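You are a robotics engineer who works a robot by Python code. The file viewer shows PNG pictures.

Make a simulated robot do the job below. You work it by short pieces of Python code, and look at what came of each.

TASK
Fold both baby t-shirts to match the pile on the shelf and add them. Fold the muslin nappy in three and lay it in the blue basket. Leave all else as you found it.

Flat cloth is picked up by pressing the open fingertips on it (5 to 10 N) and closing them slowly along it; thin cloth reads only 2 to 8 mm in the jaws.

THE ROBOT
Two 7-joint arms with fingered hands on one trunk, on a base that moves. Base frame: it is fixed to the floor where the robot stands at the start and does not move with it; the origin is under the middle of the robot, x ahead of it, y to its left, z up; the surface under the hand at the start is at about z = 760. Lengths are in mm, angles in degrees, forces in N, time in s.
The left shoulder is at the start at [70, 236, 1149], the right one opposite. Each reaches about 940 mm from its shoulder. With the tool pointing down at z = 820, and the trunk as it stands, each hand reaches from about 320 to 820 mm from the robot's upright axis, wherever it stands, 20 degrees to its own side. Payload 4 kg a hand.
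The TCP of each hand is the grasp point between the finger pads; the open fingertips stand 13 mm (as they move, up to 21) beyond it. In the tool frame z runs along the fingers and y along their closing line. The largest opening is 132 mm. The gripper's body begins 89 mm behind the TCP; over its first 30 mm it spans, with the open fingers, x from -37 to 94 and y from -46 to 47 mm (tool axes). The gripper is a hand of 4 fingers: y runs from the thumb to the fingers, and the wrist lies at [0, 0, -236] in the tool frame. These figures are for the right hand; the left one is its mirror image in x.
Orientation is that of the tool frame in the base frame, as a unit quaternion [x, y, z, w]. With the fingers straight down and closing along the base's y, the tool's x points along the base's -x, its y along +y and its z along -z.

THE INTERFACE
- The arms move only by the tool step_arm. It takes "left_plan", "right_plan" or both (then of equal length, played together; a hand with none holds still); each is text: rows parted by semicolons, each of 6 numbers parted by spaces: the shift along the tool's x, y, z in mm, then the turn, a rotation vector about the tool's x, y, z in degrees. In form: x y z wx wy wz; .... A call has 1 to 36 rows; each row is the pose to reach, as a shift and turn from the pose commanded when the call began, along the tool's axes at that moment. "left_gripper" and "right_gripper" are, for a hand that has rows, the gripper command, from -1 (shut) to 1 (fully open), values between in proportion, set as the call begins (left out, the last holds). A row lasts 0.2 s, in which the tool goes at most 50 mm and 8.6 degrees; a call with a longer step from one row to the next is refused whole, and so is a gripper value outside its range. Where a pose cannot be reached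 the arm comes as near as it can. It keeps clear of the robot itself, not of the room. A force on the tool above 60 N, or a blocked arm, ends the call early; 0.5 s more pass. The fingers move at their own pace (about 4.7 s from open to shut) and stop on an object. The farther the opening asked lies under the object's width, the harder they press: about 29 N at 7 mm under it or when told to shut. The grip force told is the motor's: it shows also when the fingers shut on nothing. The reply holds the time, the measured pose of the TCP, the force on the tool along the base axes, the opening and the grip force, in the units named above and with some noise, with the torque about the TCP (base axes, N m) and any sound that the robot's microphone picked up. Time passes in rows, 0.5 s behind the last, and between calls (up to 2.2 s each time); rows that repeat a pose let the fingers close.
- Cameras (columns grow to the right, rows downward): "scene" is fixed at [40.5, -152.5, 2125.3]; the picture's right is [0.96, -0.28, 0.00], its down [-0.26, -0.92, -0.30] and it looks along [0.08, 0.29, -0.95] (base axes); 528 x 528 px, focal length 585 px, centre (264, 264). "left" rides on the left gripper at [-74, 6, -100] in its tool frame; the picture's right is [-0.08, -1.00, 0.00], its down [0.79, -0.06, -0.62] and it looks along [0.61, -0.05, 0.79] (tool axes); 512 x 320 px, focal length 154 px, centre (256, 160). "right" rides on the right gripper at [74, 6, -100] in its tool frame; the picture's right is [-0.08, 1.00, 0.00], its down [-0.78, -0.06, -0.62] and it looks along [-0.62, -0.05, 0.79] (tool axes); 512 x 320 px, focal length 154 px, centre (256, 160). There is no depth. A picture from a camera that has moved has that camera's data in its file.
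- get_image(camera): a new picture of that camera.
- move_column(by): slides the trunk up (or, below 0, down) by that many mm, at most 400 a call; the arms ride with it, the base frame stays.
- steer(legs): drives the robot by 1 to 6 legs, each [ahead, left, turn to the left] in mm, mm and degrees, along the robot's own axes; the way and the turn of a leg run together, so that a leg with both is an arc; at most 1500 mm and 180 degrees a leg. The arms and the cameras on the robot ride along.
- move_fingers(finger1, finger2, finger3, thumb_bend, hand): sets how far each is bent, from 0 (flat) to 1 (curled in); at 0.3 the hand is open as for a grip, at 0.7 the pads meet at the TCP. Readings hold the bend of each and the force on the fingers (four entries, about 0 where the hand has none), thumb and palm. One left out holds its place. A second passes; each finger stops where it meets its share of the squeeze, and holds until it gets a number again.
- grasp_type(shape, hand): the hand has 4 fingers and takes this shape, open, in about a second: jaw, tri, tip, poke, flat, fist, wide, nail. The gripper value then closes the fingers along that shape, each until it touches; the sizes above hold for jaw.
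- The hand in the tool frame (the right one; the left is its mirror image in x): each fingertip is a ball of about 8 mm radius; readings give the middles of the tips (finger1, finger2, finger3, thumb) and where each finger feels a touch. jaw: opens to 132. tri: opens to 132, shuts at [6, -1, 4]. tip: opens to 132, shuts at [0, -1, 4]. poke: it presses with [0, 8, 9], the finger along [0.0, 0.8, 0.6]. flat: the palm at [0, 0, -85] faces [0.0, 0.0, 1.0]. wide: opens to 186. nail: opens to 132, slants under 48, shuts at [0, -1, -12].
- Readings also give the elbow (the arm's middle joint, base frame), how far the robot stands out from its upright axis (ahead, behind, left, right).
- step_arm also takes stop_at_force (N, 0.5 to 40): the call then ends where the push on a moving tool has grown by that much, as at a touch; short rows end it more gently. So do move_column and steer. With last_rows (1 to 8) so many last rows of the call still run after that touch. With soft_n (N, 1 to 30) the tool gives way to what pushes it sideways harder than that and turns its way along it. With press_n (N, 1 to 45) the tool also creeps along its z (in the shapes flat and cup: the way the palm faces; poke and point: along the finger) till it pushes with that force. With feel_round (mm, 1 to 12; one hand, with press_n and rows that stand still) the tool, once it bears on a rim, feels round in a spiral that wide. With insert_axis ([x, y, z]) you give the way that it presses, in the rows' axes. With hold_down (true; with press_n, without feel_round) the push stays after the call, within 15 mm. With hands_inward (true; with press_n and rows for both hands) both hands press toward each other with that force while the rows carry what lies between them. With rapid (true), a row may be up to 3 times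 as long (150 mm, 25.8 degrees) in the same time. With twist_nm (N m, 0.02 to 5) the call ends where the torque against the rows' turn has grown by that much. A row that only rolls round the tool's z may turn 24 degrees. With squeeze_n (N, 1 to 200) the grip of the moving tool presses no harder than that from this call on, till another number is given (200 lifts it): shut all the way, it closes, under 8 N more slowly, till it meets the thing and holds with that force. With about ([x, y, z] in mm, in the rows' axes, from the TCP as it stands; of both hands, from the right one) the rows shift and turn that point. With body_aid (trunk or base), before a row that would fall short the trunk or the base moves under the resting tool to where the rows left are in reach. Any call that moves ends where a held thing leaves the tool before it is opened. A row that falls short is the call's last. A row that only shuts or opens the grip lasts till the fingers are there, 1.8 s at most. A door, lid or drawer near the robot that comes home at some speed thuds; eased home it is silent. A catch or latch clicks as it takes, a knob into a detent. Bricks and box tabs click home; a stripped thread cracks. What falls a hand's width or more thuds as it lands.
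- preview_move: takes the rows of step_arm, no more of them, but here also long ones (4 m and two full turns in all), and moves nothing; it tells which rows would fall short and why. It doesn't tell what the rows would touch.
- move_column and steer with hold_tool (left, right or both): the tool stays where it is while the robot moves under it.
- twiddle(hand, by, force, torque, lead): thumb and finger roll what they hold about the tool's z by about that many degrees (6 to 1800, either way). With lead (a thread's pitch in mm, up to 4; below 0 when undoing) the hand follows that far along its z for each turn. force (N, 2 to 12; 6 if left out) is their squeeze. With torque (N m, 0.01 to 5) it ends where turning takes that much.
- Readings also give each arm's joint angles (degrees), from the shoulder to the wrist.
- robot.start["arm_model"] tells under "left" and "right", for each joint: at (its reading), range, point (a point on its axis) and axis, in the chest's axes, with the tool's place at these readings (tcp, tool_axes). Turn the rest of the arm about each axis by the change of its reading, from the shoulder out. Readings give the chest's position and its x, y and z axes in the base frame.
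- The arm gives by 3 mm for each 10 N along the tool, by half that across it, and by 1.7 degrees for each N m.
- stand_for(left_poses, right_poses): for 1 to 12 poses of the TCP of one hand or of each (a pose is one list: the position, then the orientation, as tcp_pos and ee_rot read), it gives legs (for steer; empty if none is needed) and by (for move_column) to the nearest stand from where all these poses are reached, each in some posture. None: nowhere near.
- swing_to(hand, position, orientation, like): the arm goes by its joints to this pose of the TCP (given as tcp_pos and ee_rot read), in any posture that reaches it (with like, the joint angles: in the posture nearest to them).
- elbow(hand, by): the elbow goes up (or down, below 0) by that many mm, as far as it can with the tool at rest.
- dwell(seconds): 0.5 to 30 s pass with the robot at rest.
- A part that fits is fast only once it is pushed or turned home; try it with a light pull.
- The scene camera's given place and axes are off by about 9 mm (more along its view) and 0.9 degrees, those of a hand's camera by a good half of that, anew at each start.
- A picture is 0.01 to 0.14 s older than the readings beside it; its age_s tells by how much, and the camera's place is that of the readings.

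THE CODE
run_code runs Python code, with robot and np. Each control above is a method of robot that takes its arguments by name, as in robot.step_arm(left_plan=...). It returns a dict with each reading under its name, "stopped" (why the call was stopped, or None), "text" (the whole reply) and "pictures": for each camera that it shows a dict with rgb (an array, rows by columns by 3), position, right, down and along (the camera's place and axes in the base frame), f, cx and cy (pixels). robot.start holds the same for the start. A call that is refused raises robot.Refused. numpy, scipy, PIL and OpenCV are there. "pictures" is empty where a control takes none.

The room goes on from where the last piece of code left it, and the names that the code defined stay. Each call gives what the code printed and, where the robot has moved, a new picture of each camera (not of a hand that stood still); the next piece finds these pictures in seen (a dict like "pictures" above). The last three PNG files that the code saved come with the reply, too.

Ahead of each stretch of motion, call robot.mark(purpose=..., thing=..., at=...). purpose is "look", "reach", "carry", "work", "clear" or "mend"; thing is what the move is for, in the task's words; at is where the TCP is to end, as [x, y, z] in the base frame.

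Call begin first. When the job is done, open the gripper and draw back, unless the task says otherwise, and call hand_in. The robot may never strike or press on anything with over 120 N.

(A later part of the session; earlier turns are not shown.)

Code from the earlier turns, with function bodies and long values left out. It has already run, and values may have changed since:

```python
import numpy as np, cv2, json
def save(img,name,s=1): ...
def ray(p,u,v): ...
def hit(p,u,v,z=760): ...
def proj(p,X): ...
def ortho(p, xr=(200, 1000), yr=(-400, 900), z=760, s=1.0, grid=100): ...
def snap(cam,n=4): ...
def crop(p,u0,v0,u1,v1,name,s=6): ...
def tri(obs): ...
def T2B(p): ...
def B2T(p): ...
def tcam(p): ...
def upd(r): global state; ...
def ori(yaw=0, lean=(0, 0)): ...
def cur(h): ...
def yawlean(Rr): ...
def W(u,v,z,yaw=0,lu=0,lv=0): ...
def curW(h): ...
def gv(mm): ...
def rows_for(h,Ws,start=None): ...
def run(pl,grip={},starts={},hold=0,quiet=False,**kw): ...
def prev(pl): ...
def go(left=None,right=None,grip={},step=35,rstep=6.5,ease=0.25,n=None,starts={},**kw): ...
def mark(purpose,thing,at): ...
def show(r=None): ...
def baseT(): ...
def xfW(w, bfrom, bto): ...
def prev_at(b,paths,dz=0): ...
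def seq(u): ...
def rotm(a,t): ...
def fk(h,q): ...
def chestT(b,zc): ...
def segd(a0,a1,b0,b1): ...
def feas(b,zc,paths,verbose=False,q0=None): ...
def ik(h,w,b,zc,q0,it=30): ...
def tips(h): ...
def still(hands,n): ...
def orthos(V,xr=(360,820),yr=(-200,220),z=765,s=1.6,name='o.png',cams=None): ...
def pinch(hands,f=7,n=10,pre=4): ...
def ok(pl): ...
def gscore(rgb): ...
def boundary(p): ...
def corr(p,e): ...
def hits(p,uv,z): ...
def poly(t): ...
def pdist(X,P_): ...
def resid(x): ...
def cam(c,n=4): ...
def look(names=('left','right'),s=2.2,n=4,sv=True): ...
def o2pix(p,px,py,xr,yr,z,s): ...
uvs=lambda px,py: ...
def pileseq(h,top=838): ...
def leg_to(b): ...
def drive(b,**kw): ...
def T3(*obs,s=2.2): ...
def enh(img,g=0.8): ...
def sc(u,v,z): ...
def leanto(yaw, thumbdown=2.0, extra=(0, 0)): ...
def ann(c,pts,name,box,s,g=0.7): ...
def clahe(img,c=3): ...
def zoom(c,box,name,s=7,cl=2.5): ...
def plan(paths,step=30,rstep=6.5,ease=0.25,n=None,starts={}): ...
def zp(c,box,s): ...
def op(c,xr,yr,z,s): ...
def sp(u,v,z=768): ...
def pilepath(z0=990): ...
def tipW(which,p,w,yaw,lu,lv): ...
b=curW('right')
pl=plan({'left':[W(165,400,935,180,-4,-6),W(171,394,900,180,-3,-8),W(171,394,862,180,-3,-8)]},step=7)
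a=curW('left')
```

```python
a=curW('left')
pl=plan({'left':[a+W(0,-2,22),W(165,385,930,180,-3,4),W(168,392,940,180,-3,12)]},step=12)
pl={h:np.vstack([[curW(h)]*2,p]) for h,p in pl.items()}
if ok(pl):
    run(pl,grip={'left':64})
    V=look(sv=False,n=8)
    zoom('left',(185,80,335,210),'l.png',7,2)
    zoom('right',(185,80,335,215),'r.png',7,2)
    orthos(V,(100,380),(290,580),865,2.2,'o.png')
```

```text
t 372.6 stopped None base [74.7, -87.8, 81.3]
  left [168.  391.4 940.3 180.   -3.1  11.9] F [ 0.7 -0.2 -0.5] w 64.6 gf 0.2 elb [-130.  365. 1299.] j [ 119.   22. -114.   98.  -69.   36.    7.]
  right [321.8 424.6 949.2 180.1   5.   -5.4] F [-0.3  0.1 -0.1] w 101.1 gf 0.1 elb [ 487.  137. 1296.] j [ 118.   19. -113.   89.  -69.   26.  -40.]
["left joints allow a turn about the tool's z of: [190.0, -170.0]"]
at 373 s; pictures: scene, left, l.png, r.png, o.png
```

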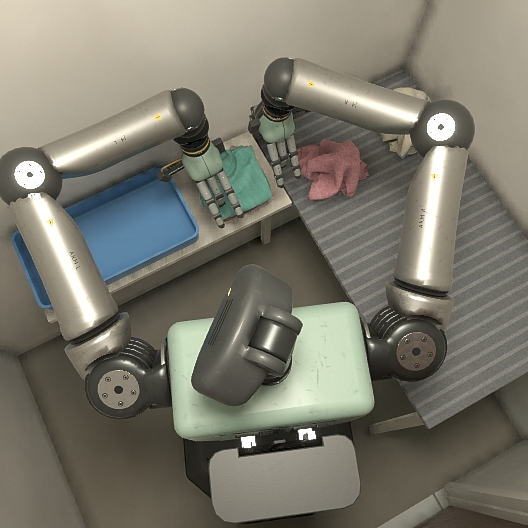

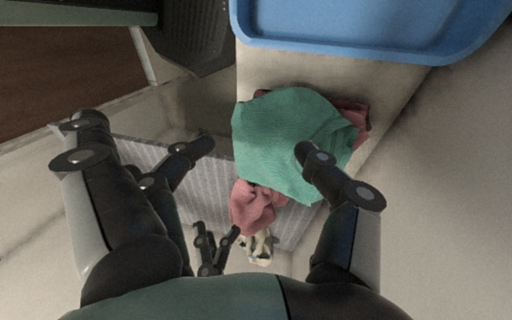

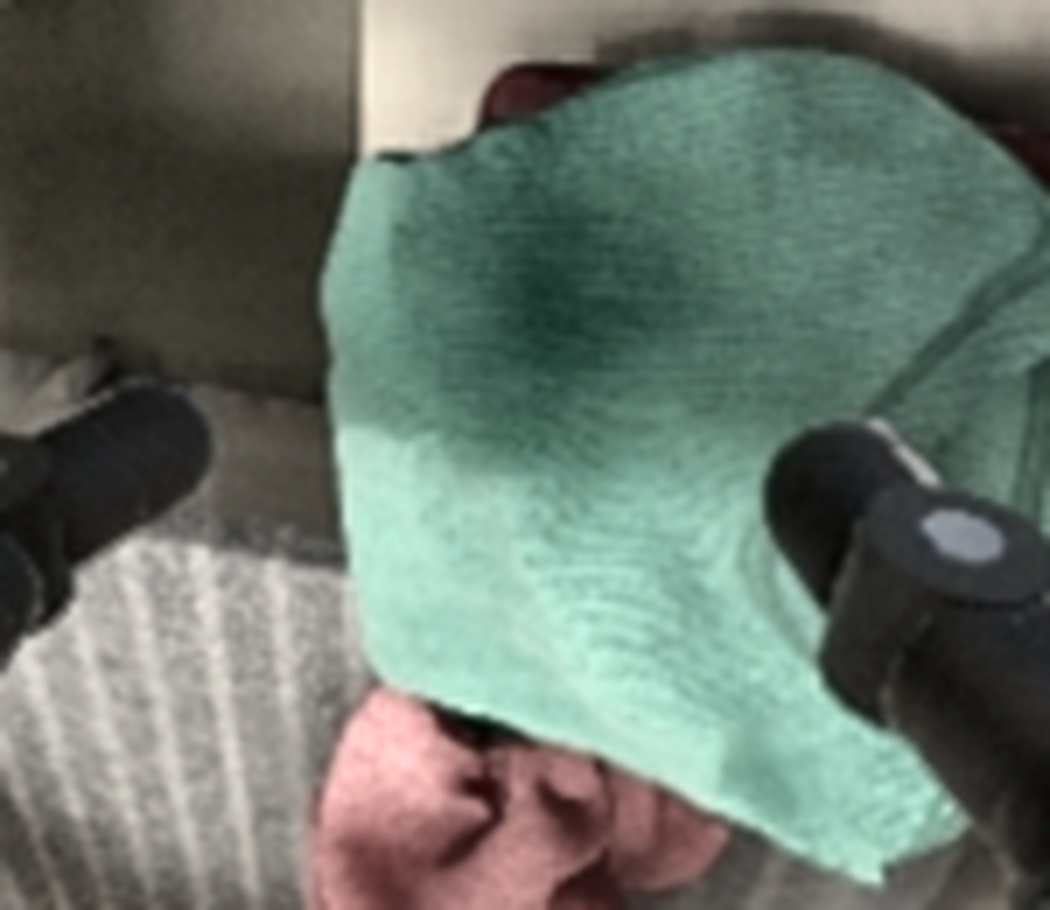

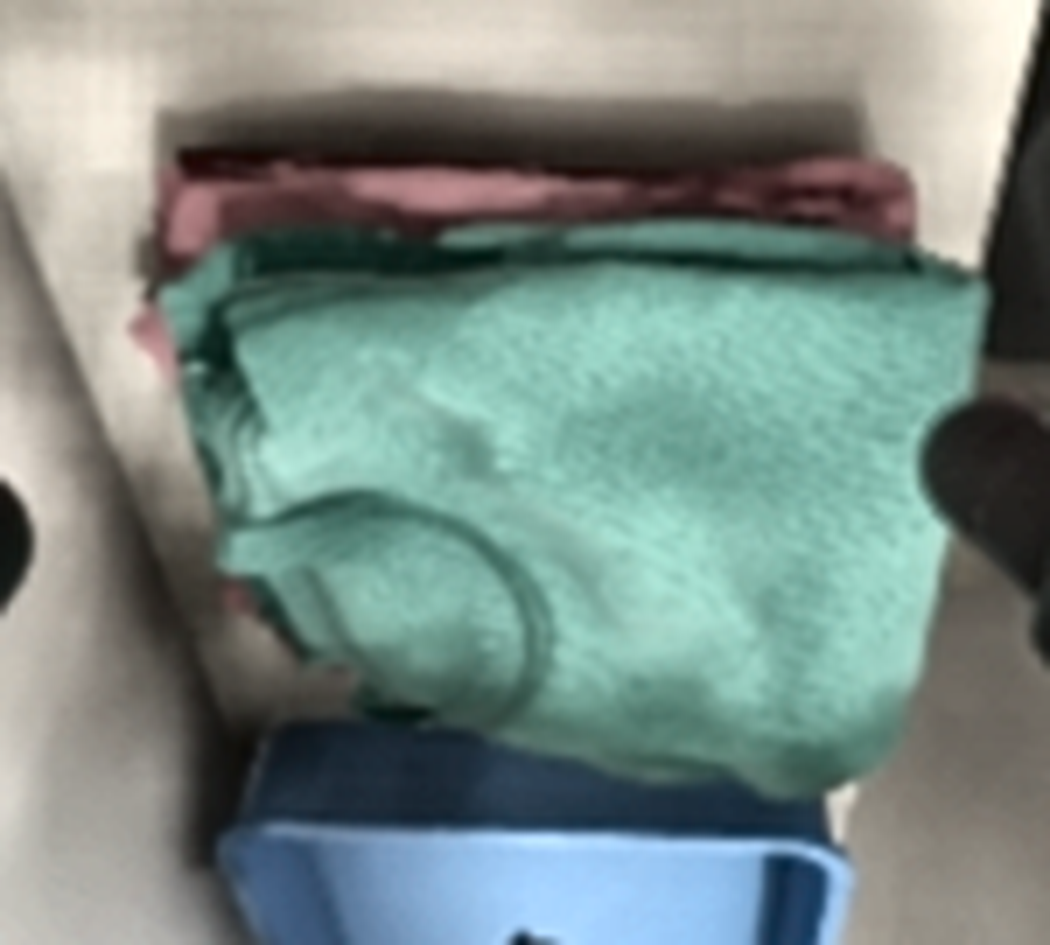

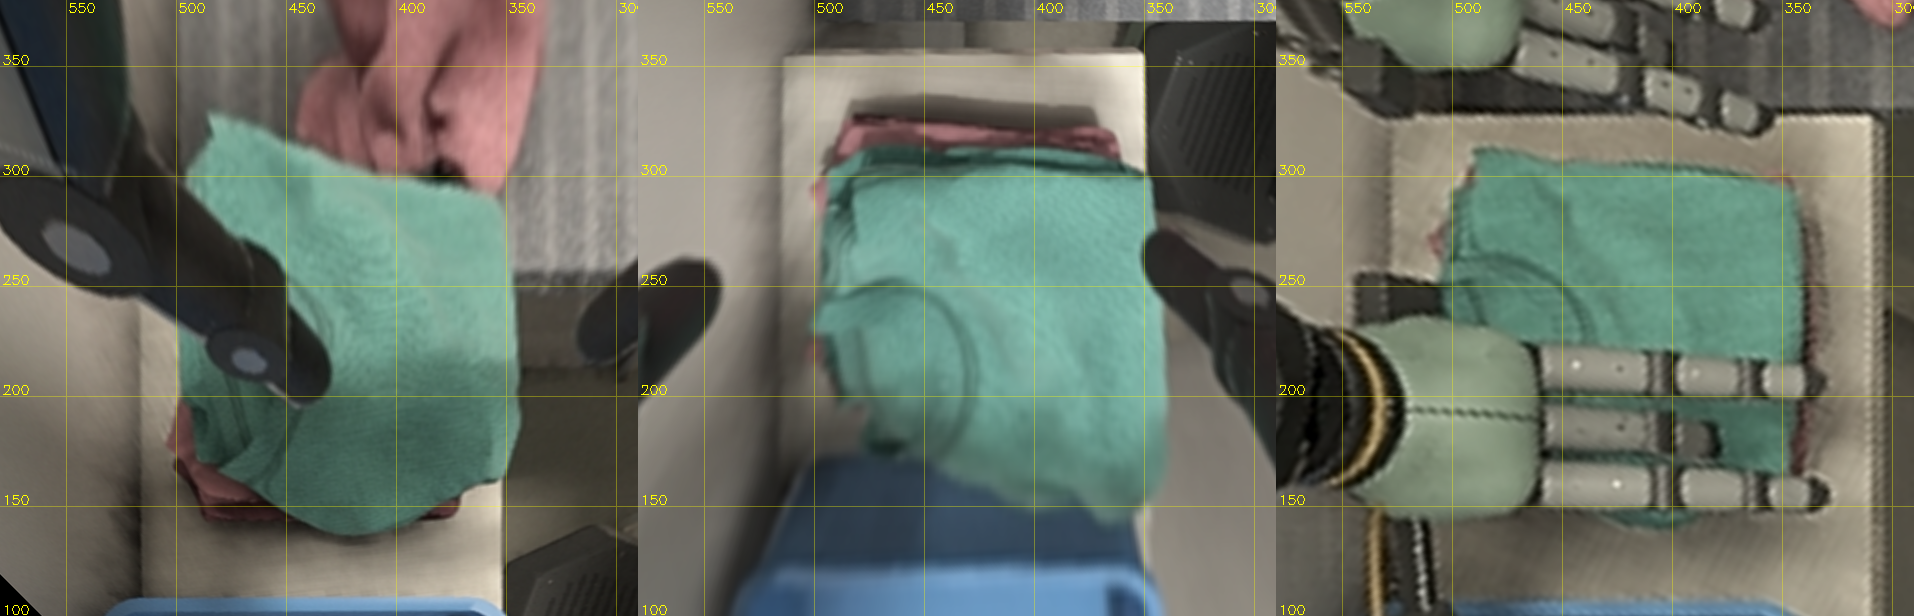

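```python
wd=94
Pl=[tipW('thumb',(170,434,895),wd,180,-3,18),tipW('thumb',(170,434,856),wd,180,-3,18)]
pl=plan({'left':Pl},step=9)
if ok(pl):
    run(pl,grip={'left':wd}); print(tips('left').round())
    a=curW('left')
    run(plan({'left':[a+W(1,3,-1.5),a+W(15,26,-2.5)]},n=7)); print(tips('left').round())
    V=look(['left','right'])
```

```text
t 375.1 stopped None base [74.7, -87.8, 81.3]
  left [169.3 383.5 876.8 179.7  -2.7  17.8] F [ 0.7 -0.6  1.5] w 94.4 gf 0.0 elb [-116.  381. 1260.] j [ 112.   20. -117.   94.  -65.   36.    5.]
  right [322.  424.5 949.2 180.1   5.   -5.4] F [-0.4 -0.  -0.1] w 101.1 gf 0.1 elb [ 487.  137. 1297.] j [ 118.   19. -113.   89.  -69.   26.  -40.]
["left joints allow a turn about the tool's z of: [190.0, -170.0]"]
[[145. 289. 918.]
 [169. 329. 888.]
 [191. 291. 919.]
 [171. 436. 857.]]
t 376.9 stopped None base [74.7, -87.8, 81.3]
  left [184.2 408.8 875.3 179.9  -2.9  17.8] F [-0.3 -2.2  3.3] w 94.6 gf 0.0 elb [ -95.  380. 1257.] j [ 111.   17. -118.   86.  -66.   39.    1.]
  right [321.9 424.3 949.1 180.1   5.   -5.4] F [-0.3  0.1 -0.1] w 101.1 gf 0.1 elb [ 487.  138. 1297.] j [ 118.   19. -113.   89.  -69.   26.  -40.]
["left joints allow a turn about the tool's z of: [190.0, -180.0]"]
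[[160. 315. 916.]
 [184. 354. 886.]
 [206. 317. 917.]
 [184. 462. 855.]]
at 378 s; pictures: scene, left, left.png, right.png
```

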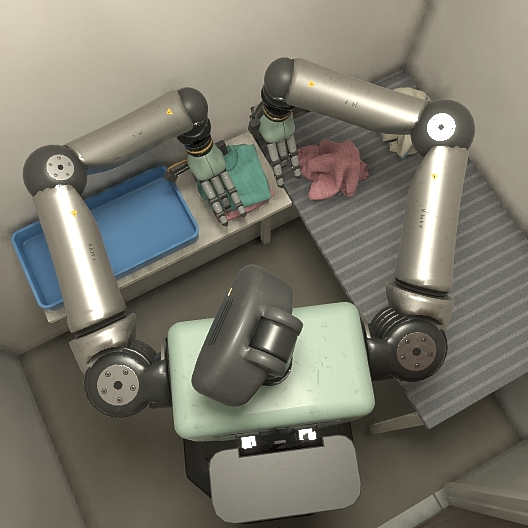

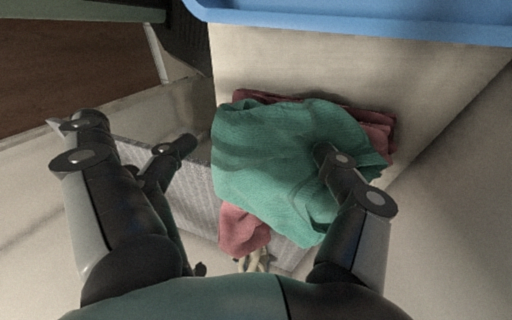

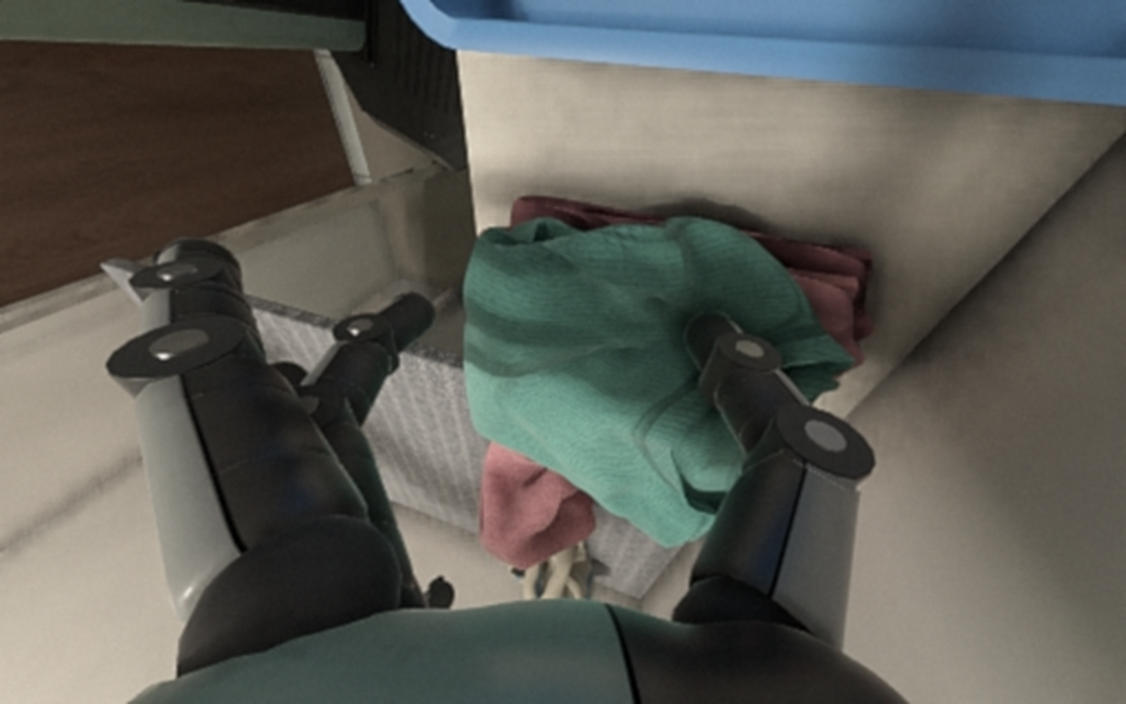

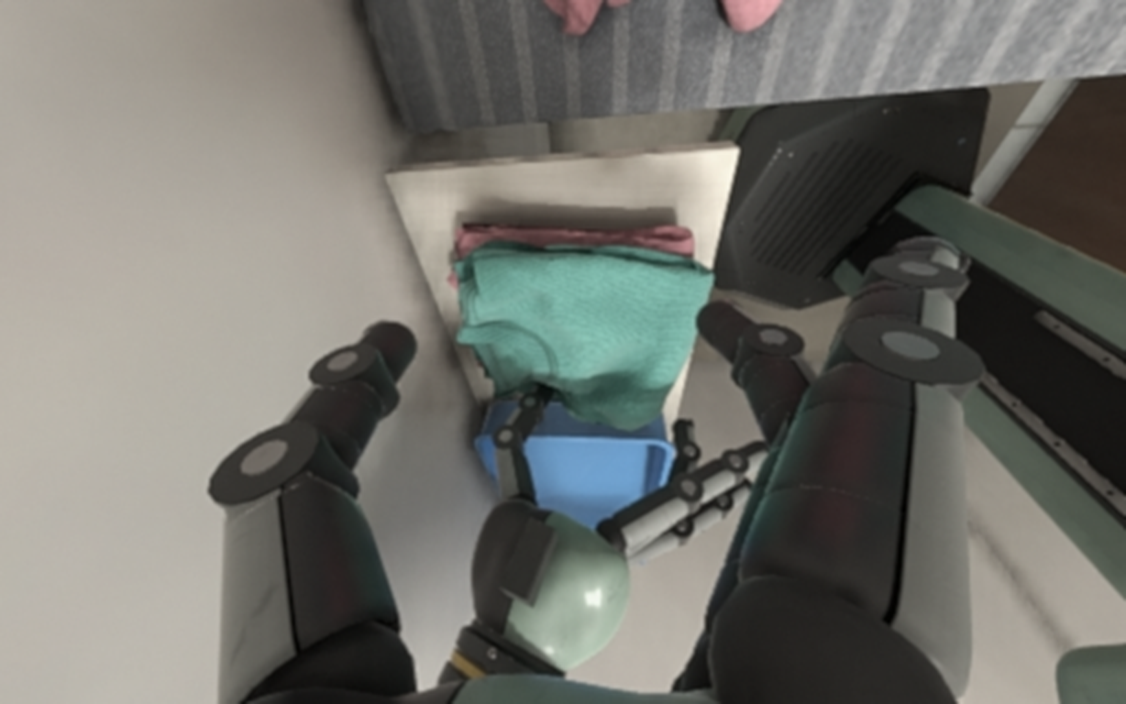

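```python
a=curW('left')
pl=plan({'left':[a+W(0,-1,30,0,0,-2),W(165,385,985,175,-4,-2)],'right':[W(370,410,965,175,4,-5),W(480,365,985,165,0,-6)]},step=26)
if ok(pl):
    mark('reach','pink t-shirt',(480,365,985))
    run(pl,grip={'left':36,'right':36})
    V=look(['left','right'],n=8)
    save(np.hstack([ortho(V['scene'],(100,380),(290,580),868,2.6,50),ortho(V['left'],(100,380),(290,580),868,2.6,50)]),'o.png')
```

```text
t 382.9 stopped None base [74.7, -87.8, 81.3]
  left [165.8 385.2 984.1 175.1  -4.1  -1.8] F [-0.2 -0.3 -0.2] w 35.7 gf 0.1 elb [-146.  342. 1342.] j [ 127.   23. -111.  109.  -70.   27.   12.]
  right [480.3 365.5 985.5 165.2   0.3  -5.7] F [-0.2  0.2 -0.2] w 36.6 gf 0.1 elb [ 552.   50. 1323.] j [ 129.   35. -124.   94.  -73.   27.  -40.]
["left joints allow a turn about the tool's z of: [200.0, -160.0]", "right joints allow a turn about the tool's z of: [210.0, -140.0]"]
at 383 s; pictures: scene, right, left, left.png, right.png, o.png
```

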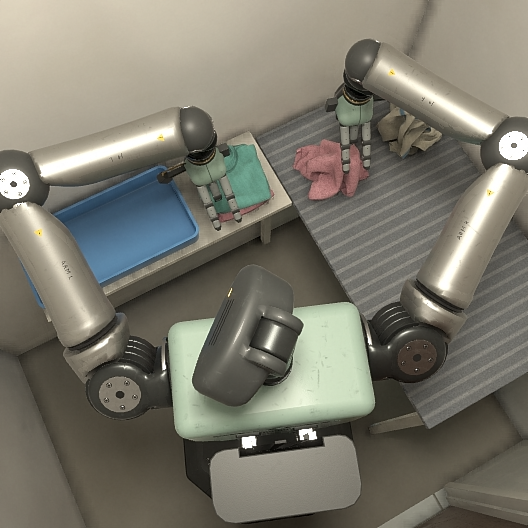

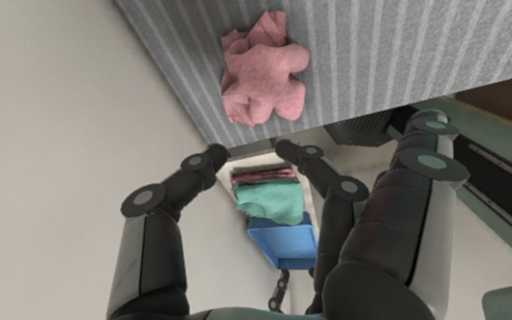

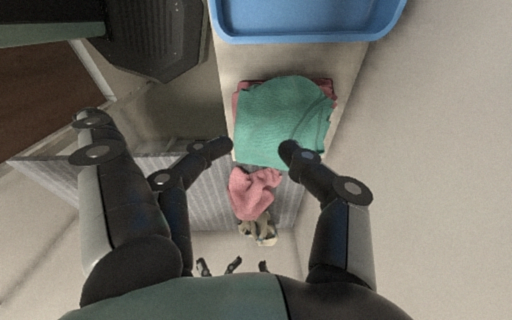

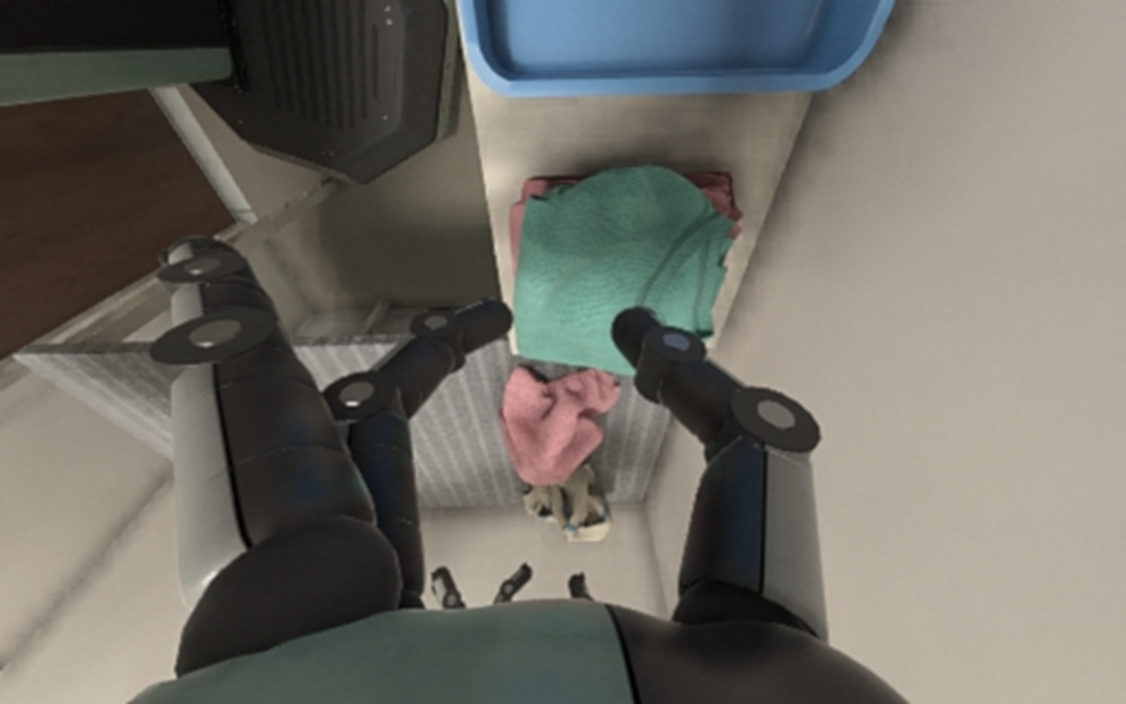

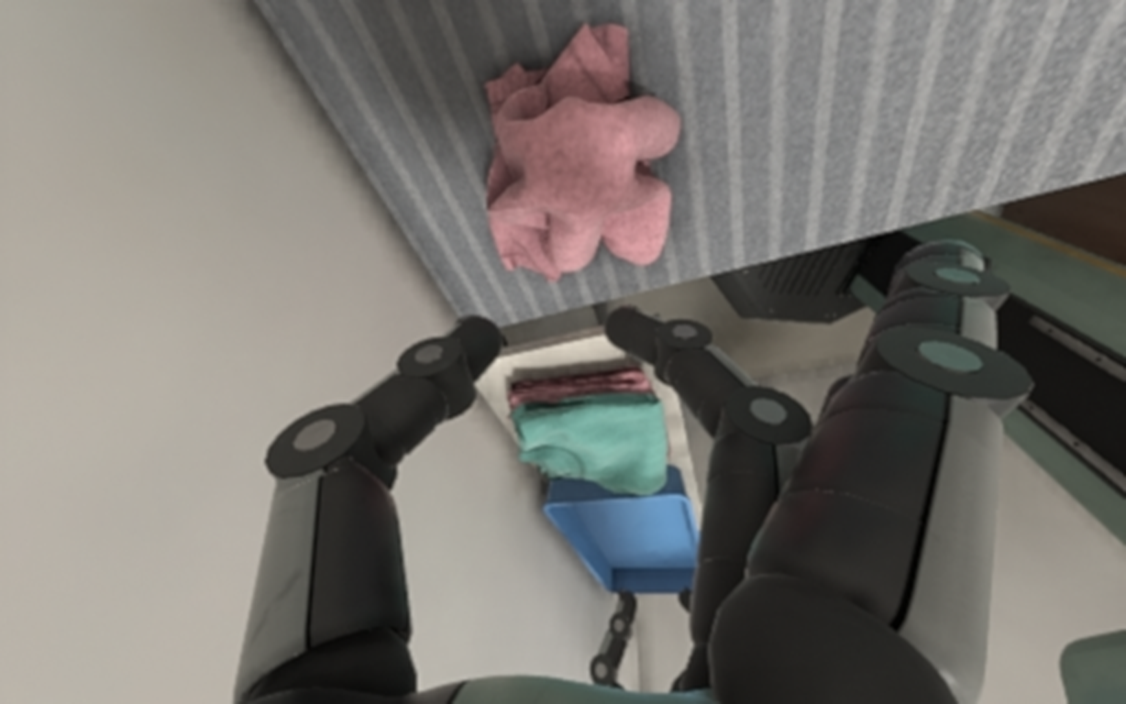

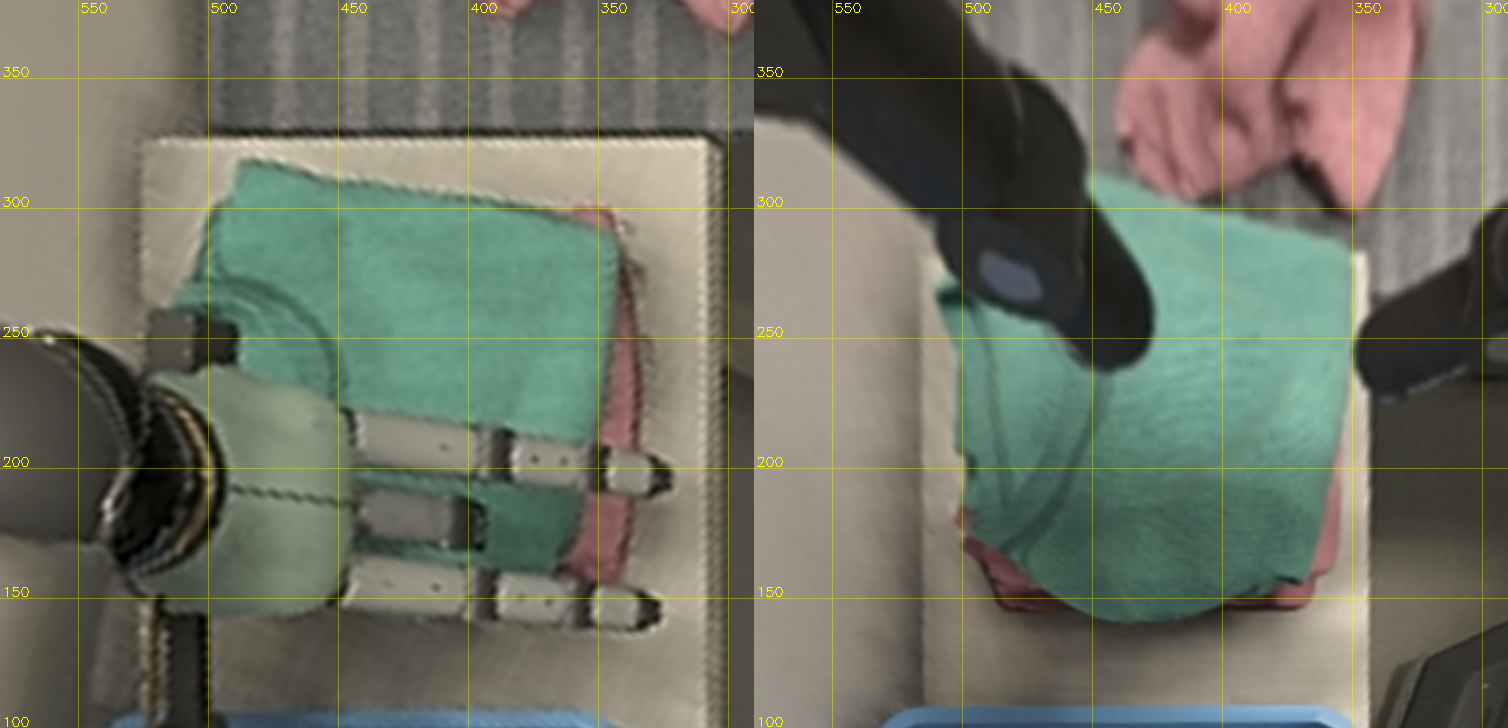

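```python
V=look(sv=False,n=12)
zoom('right',(205,0,325,135),'r.png',8,2.5)
zoom('scene',(285,125,385,210),'s.png',10,2.5)
zoom('left',(215,155,295,230),'l.png',11,2.5)
```

```text
at 383 s; pictures: r.png, s.png, l.png
```

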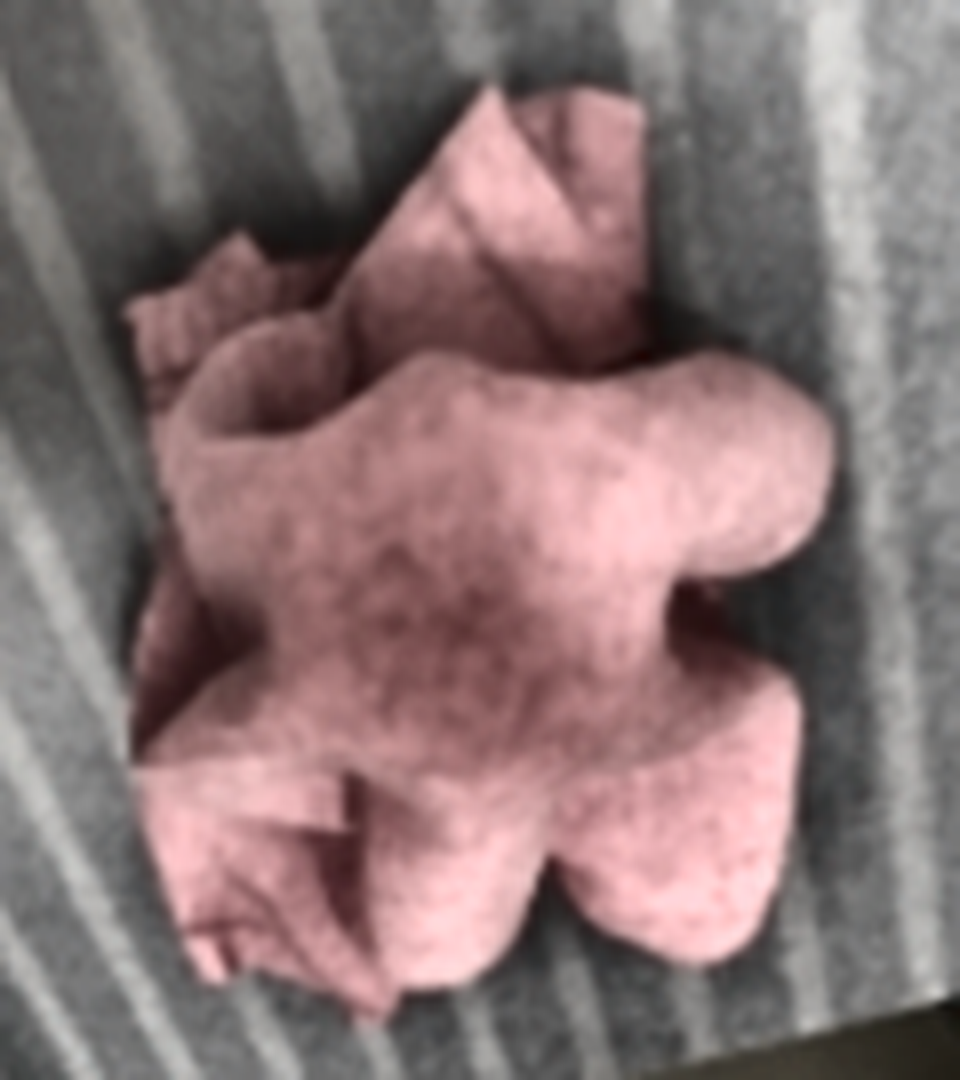

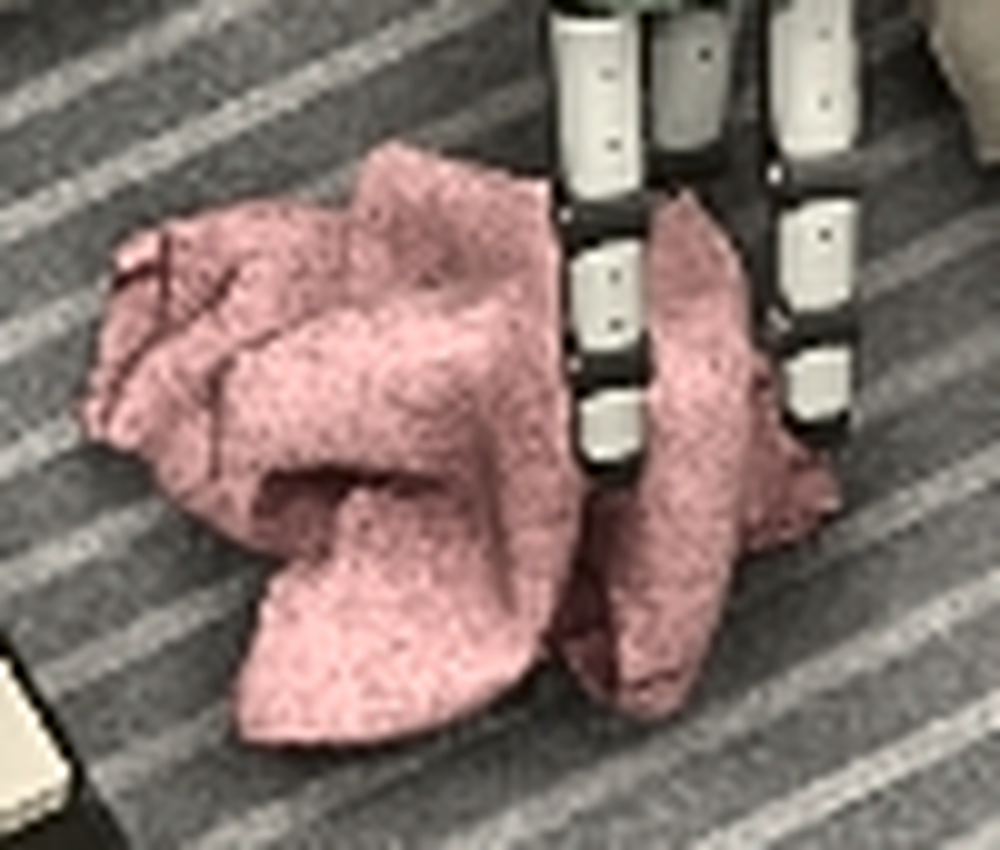

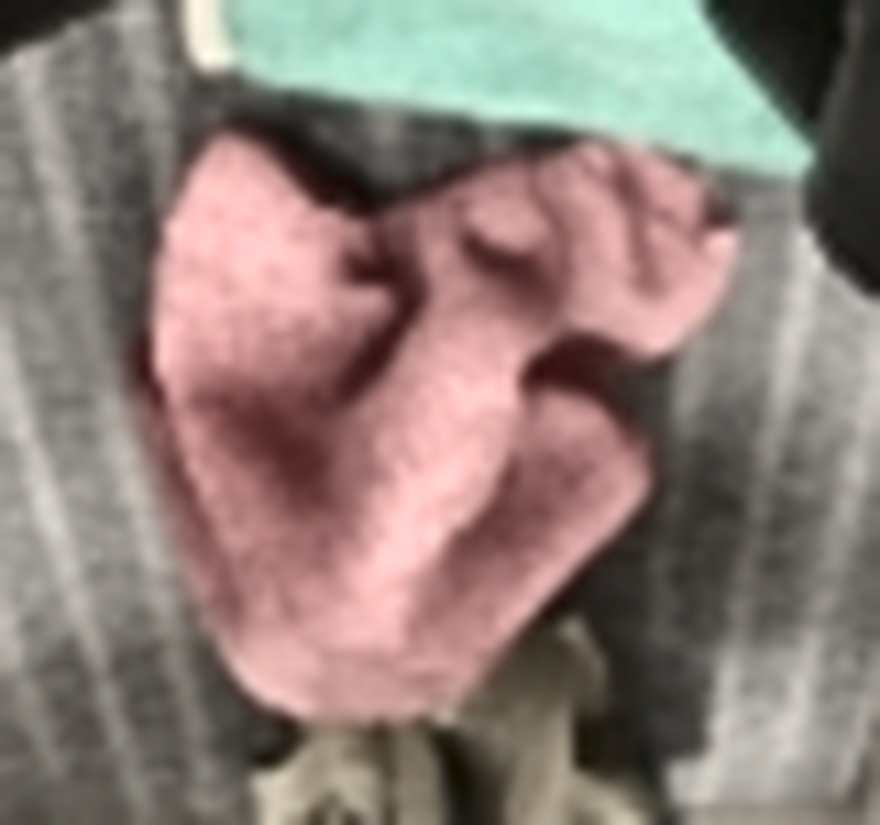

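```python
Rr=zp('right',(205,0,325,135),8); S=zp('scene',(285,125,385,210),10); L=zp('left',(215,155,295,230),11)
for nm,xy in (('A',(490,90)),('B',(640,100)),('C',(130,310)),('D',(240,235)),('E',(210,970)),('F',(380,1015))):
    print(nm,[hit(*Rr(*xy),z).round() for z in (763,780)])
print('E',tri([Rr(210,970),S(125,255),L(725,240)]),'F',tri([Rr(380,1015),S(88,425)]))
print('B',tri([Rr(640,100),S(838,495)]))
print('top',[hit(*Rr(460,560),z).round() for z in (830,850)],[hit(*L(360,700),z).round() for z in (830,850,870)])
save(np.hstack([clahe(ortho(V[c],(370,650),(240,520),770,3.2,50),2) for c in ('right','scene')]),'o.png')
```

```text
A [array([565., 339., 763.]), array([564., 338., 780.])]
B [array([554., 314., 763.]), array([554., 315., 780.])]
C [array([559., 418., 763.]), array([558., 413., 780.])]
D [array([562., 391., 763.]), array([561., 388., 780.])]
E [array([420., 466., 763.]), array([427., 458., 780.])]
F [array([393., 424., 763.]), array([401., 419., 780.])]
E (array([429.2, 459.2, 783.9]), [2.4, 2.1, 1.2]) F (array([400.4, 422. , 779.5]), [2.5, 2.5])
B (array([554.5, 314.3, 789.9]), [1.1, 1.1])
top [array([506., 359., 830.]), array([509., 357., 850.])] [array([584., 357., 830.]), array([544., 359., 850.]), array([504., 361., 870.])]
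at 383 s; pictures: o.png
```

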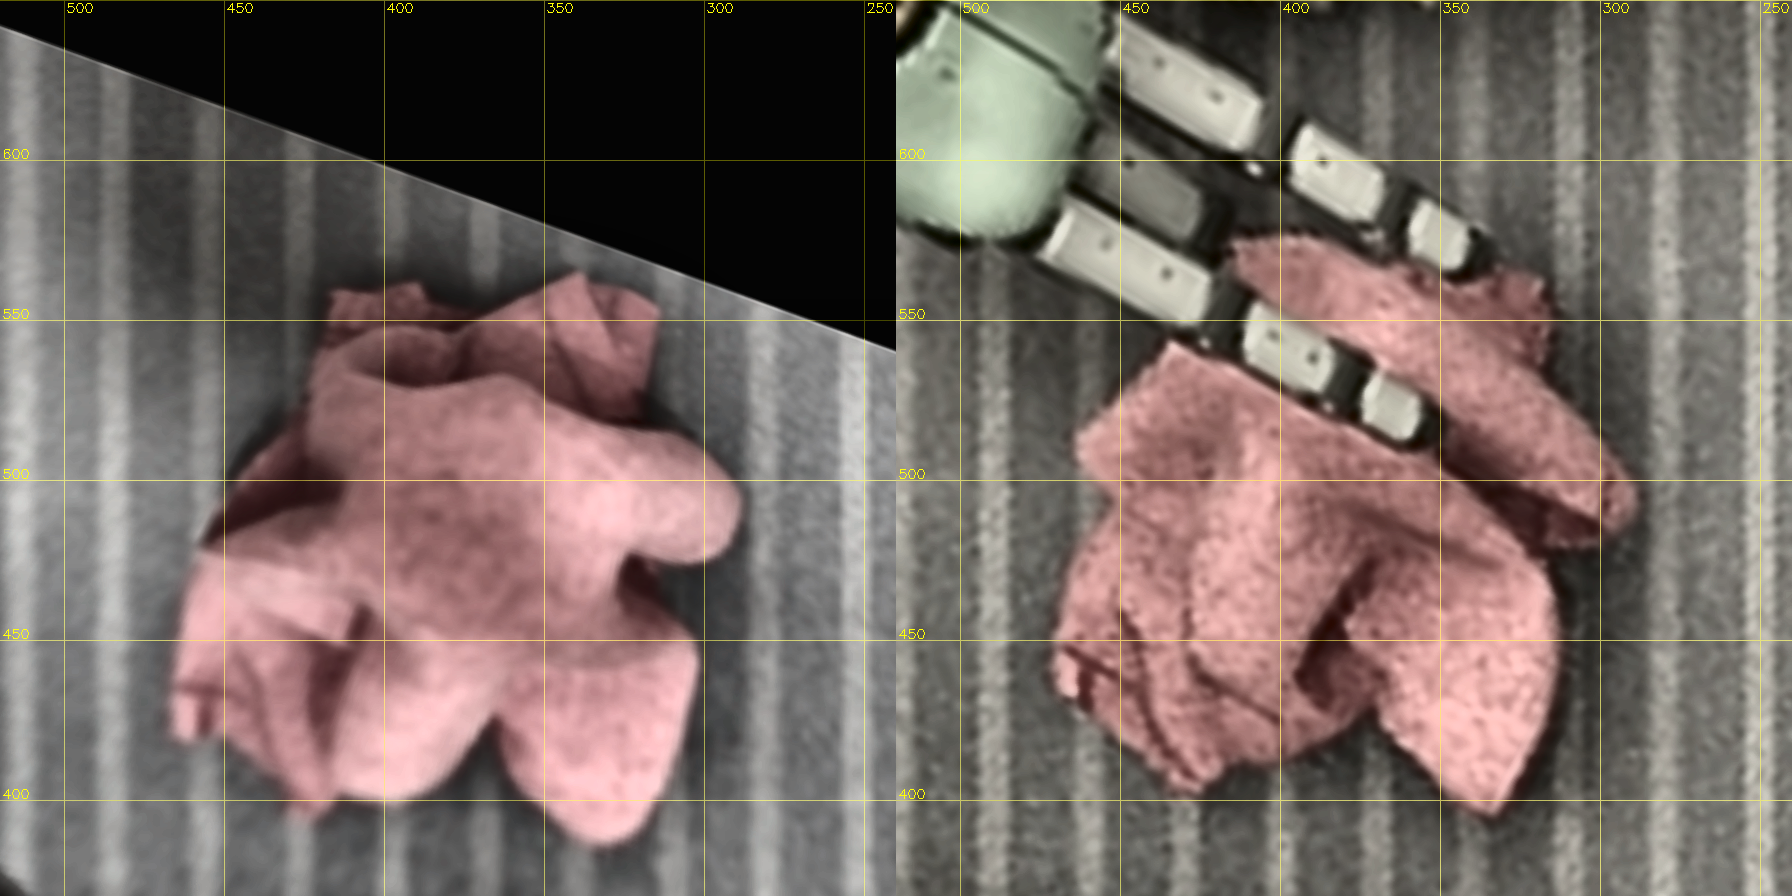

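```python
P={'left':[W(280,410,965,178,-8,-2),W(388,432,890,180,-12,0)],'right':[W(535,355,950,165,2,-5),W(566,350,885,165,2,-5)]}
print(feas(baseT(),1148.5,P))
pl=plan(P,step=28)
if ok(pl):
    run(pl)
    Vp=V
    V=look(['left','right'],n=10)
```

```text
(np.float64(0.0), 14, 220)
t 386.1 stopped None base [74.7, -87.8, 81.3]
  left [387.9 431.6 889.  180.  -11.8  -0. ] F [ 0.1 -0.5 -0.8] w 35.7 gf 0.1 elb [  48.  327. 1247.] j [ 109.   -8. -117.   62.  -58.   29.    9.]
  right [566.8 349.3 885.  164.7   1.8  -5.3] F [-0.2 -0.2  0. ] w 36.6 gf 0.0 elb [ 592.   36. 1261.] j [ 118.   43. -127.   89.  -67.   20.  -51.]
["left joints allow a turn about the tool's z of: [210.0, -180.0]", "right joints allow a turn about the tool's z of: [230.0, -120.0]"]
at 386 s; pictures: scene, right, left, left.png, right.png
```

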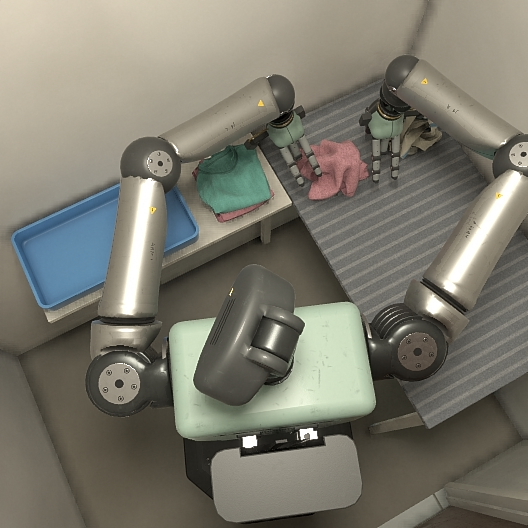

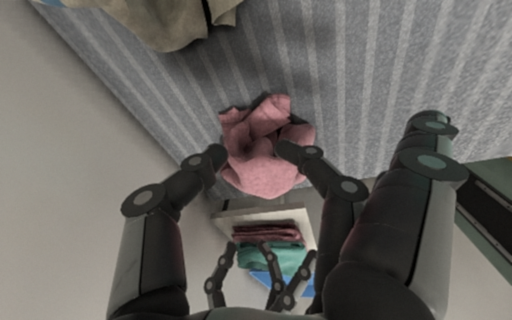

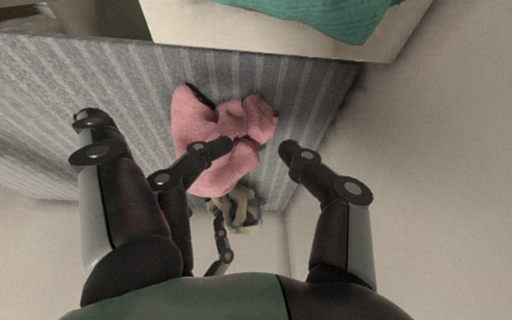

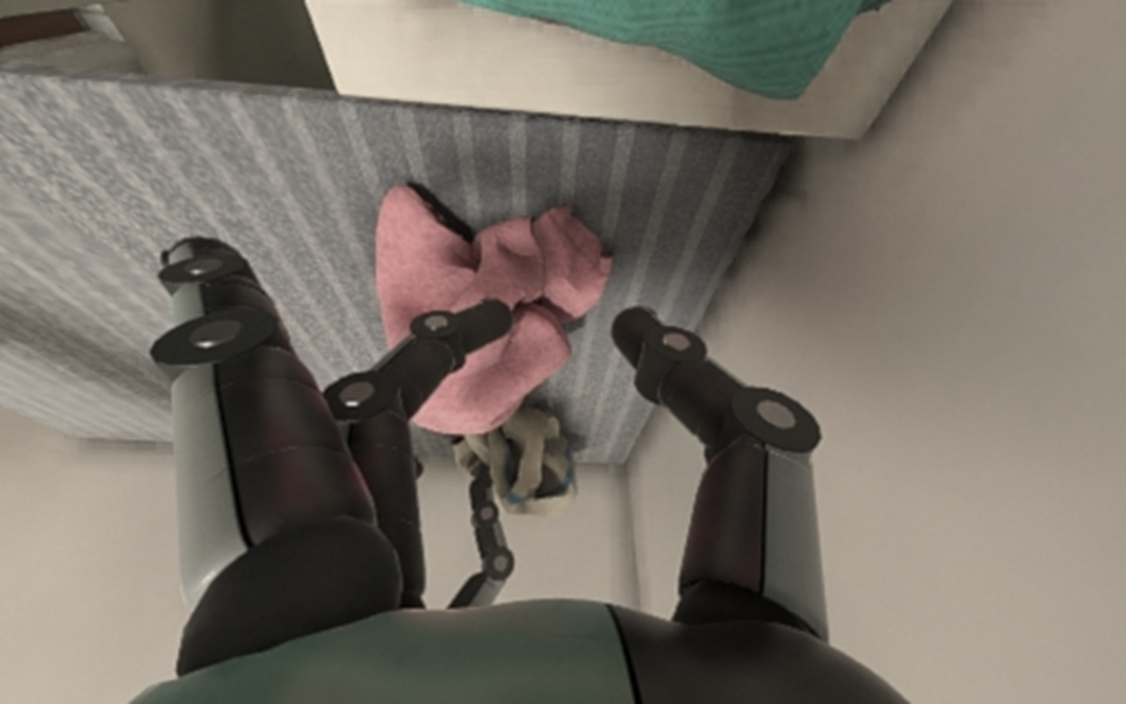

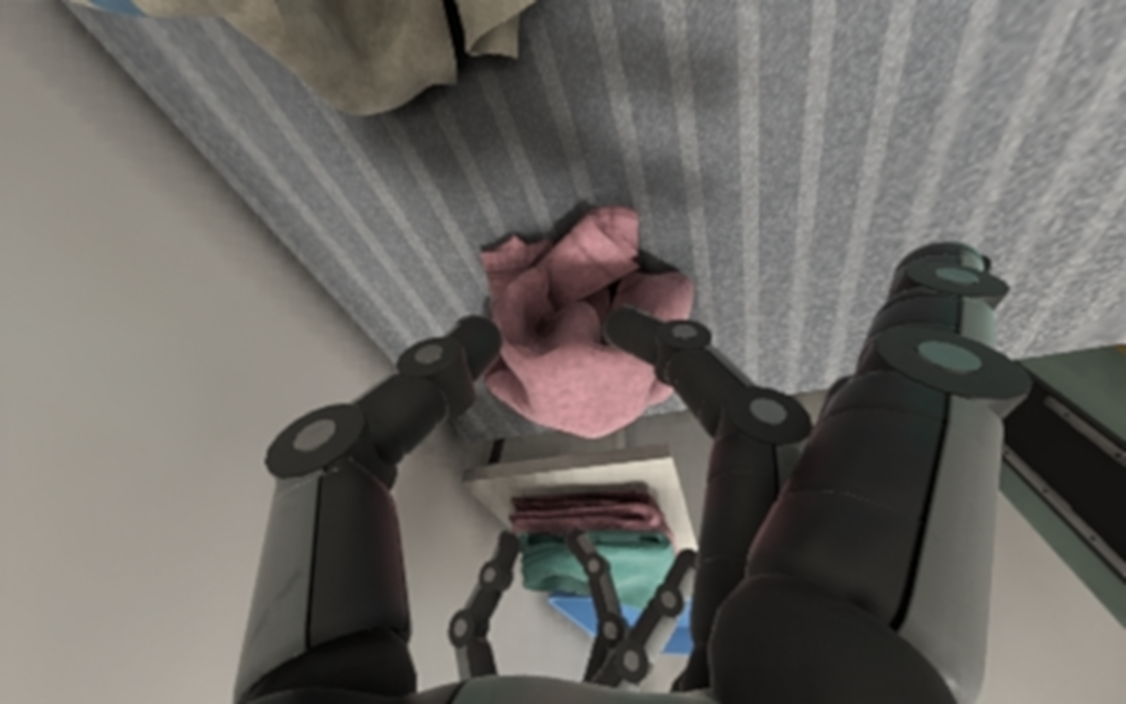

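```python
V=look(sv=False,n=16)
zoom('left',(200,80,290,165),'l.png',12,3)
zoom('right',(210,85,320,165),'r.png',11,3)
zoom('scene',(185,130,290,230),'s.png',9,2)
```

```text
at 386 s; pictures: l.png, r.png, s.png
```

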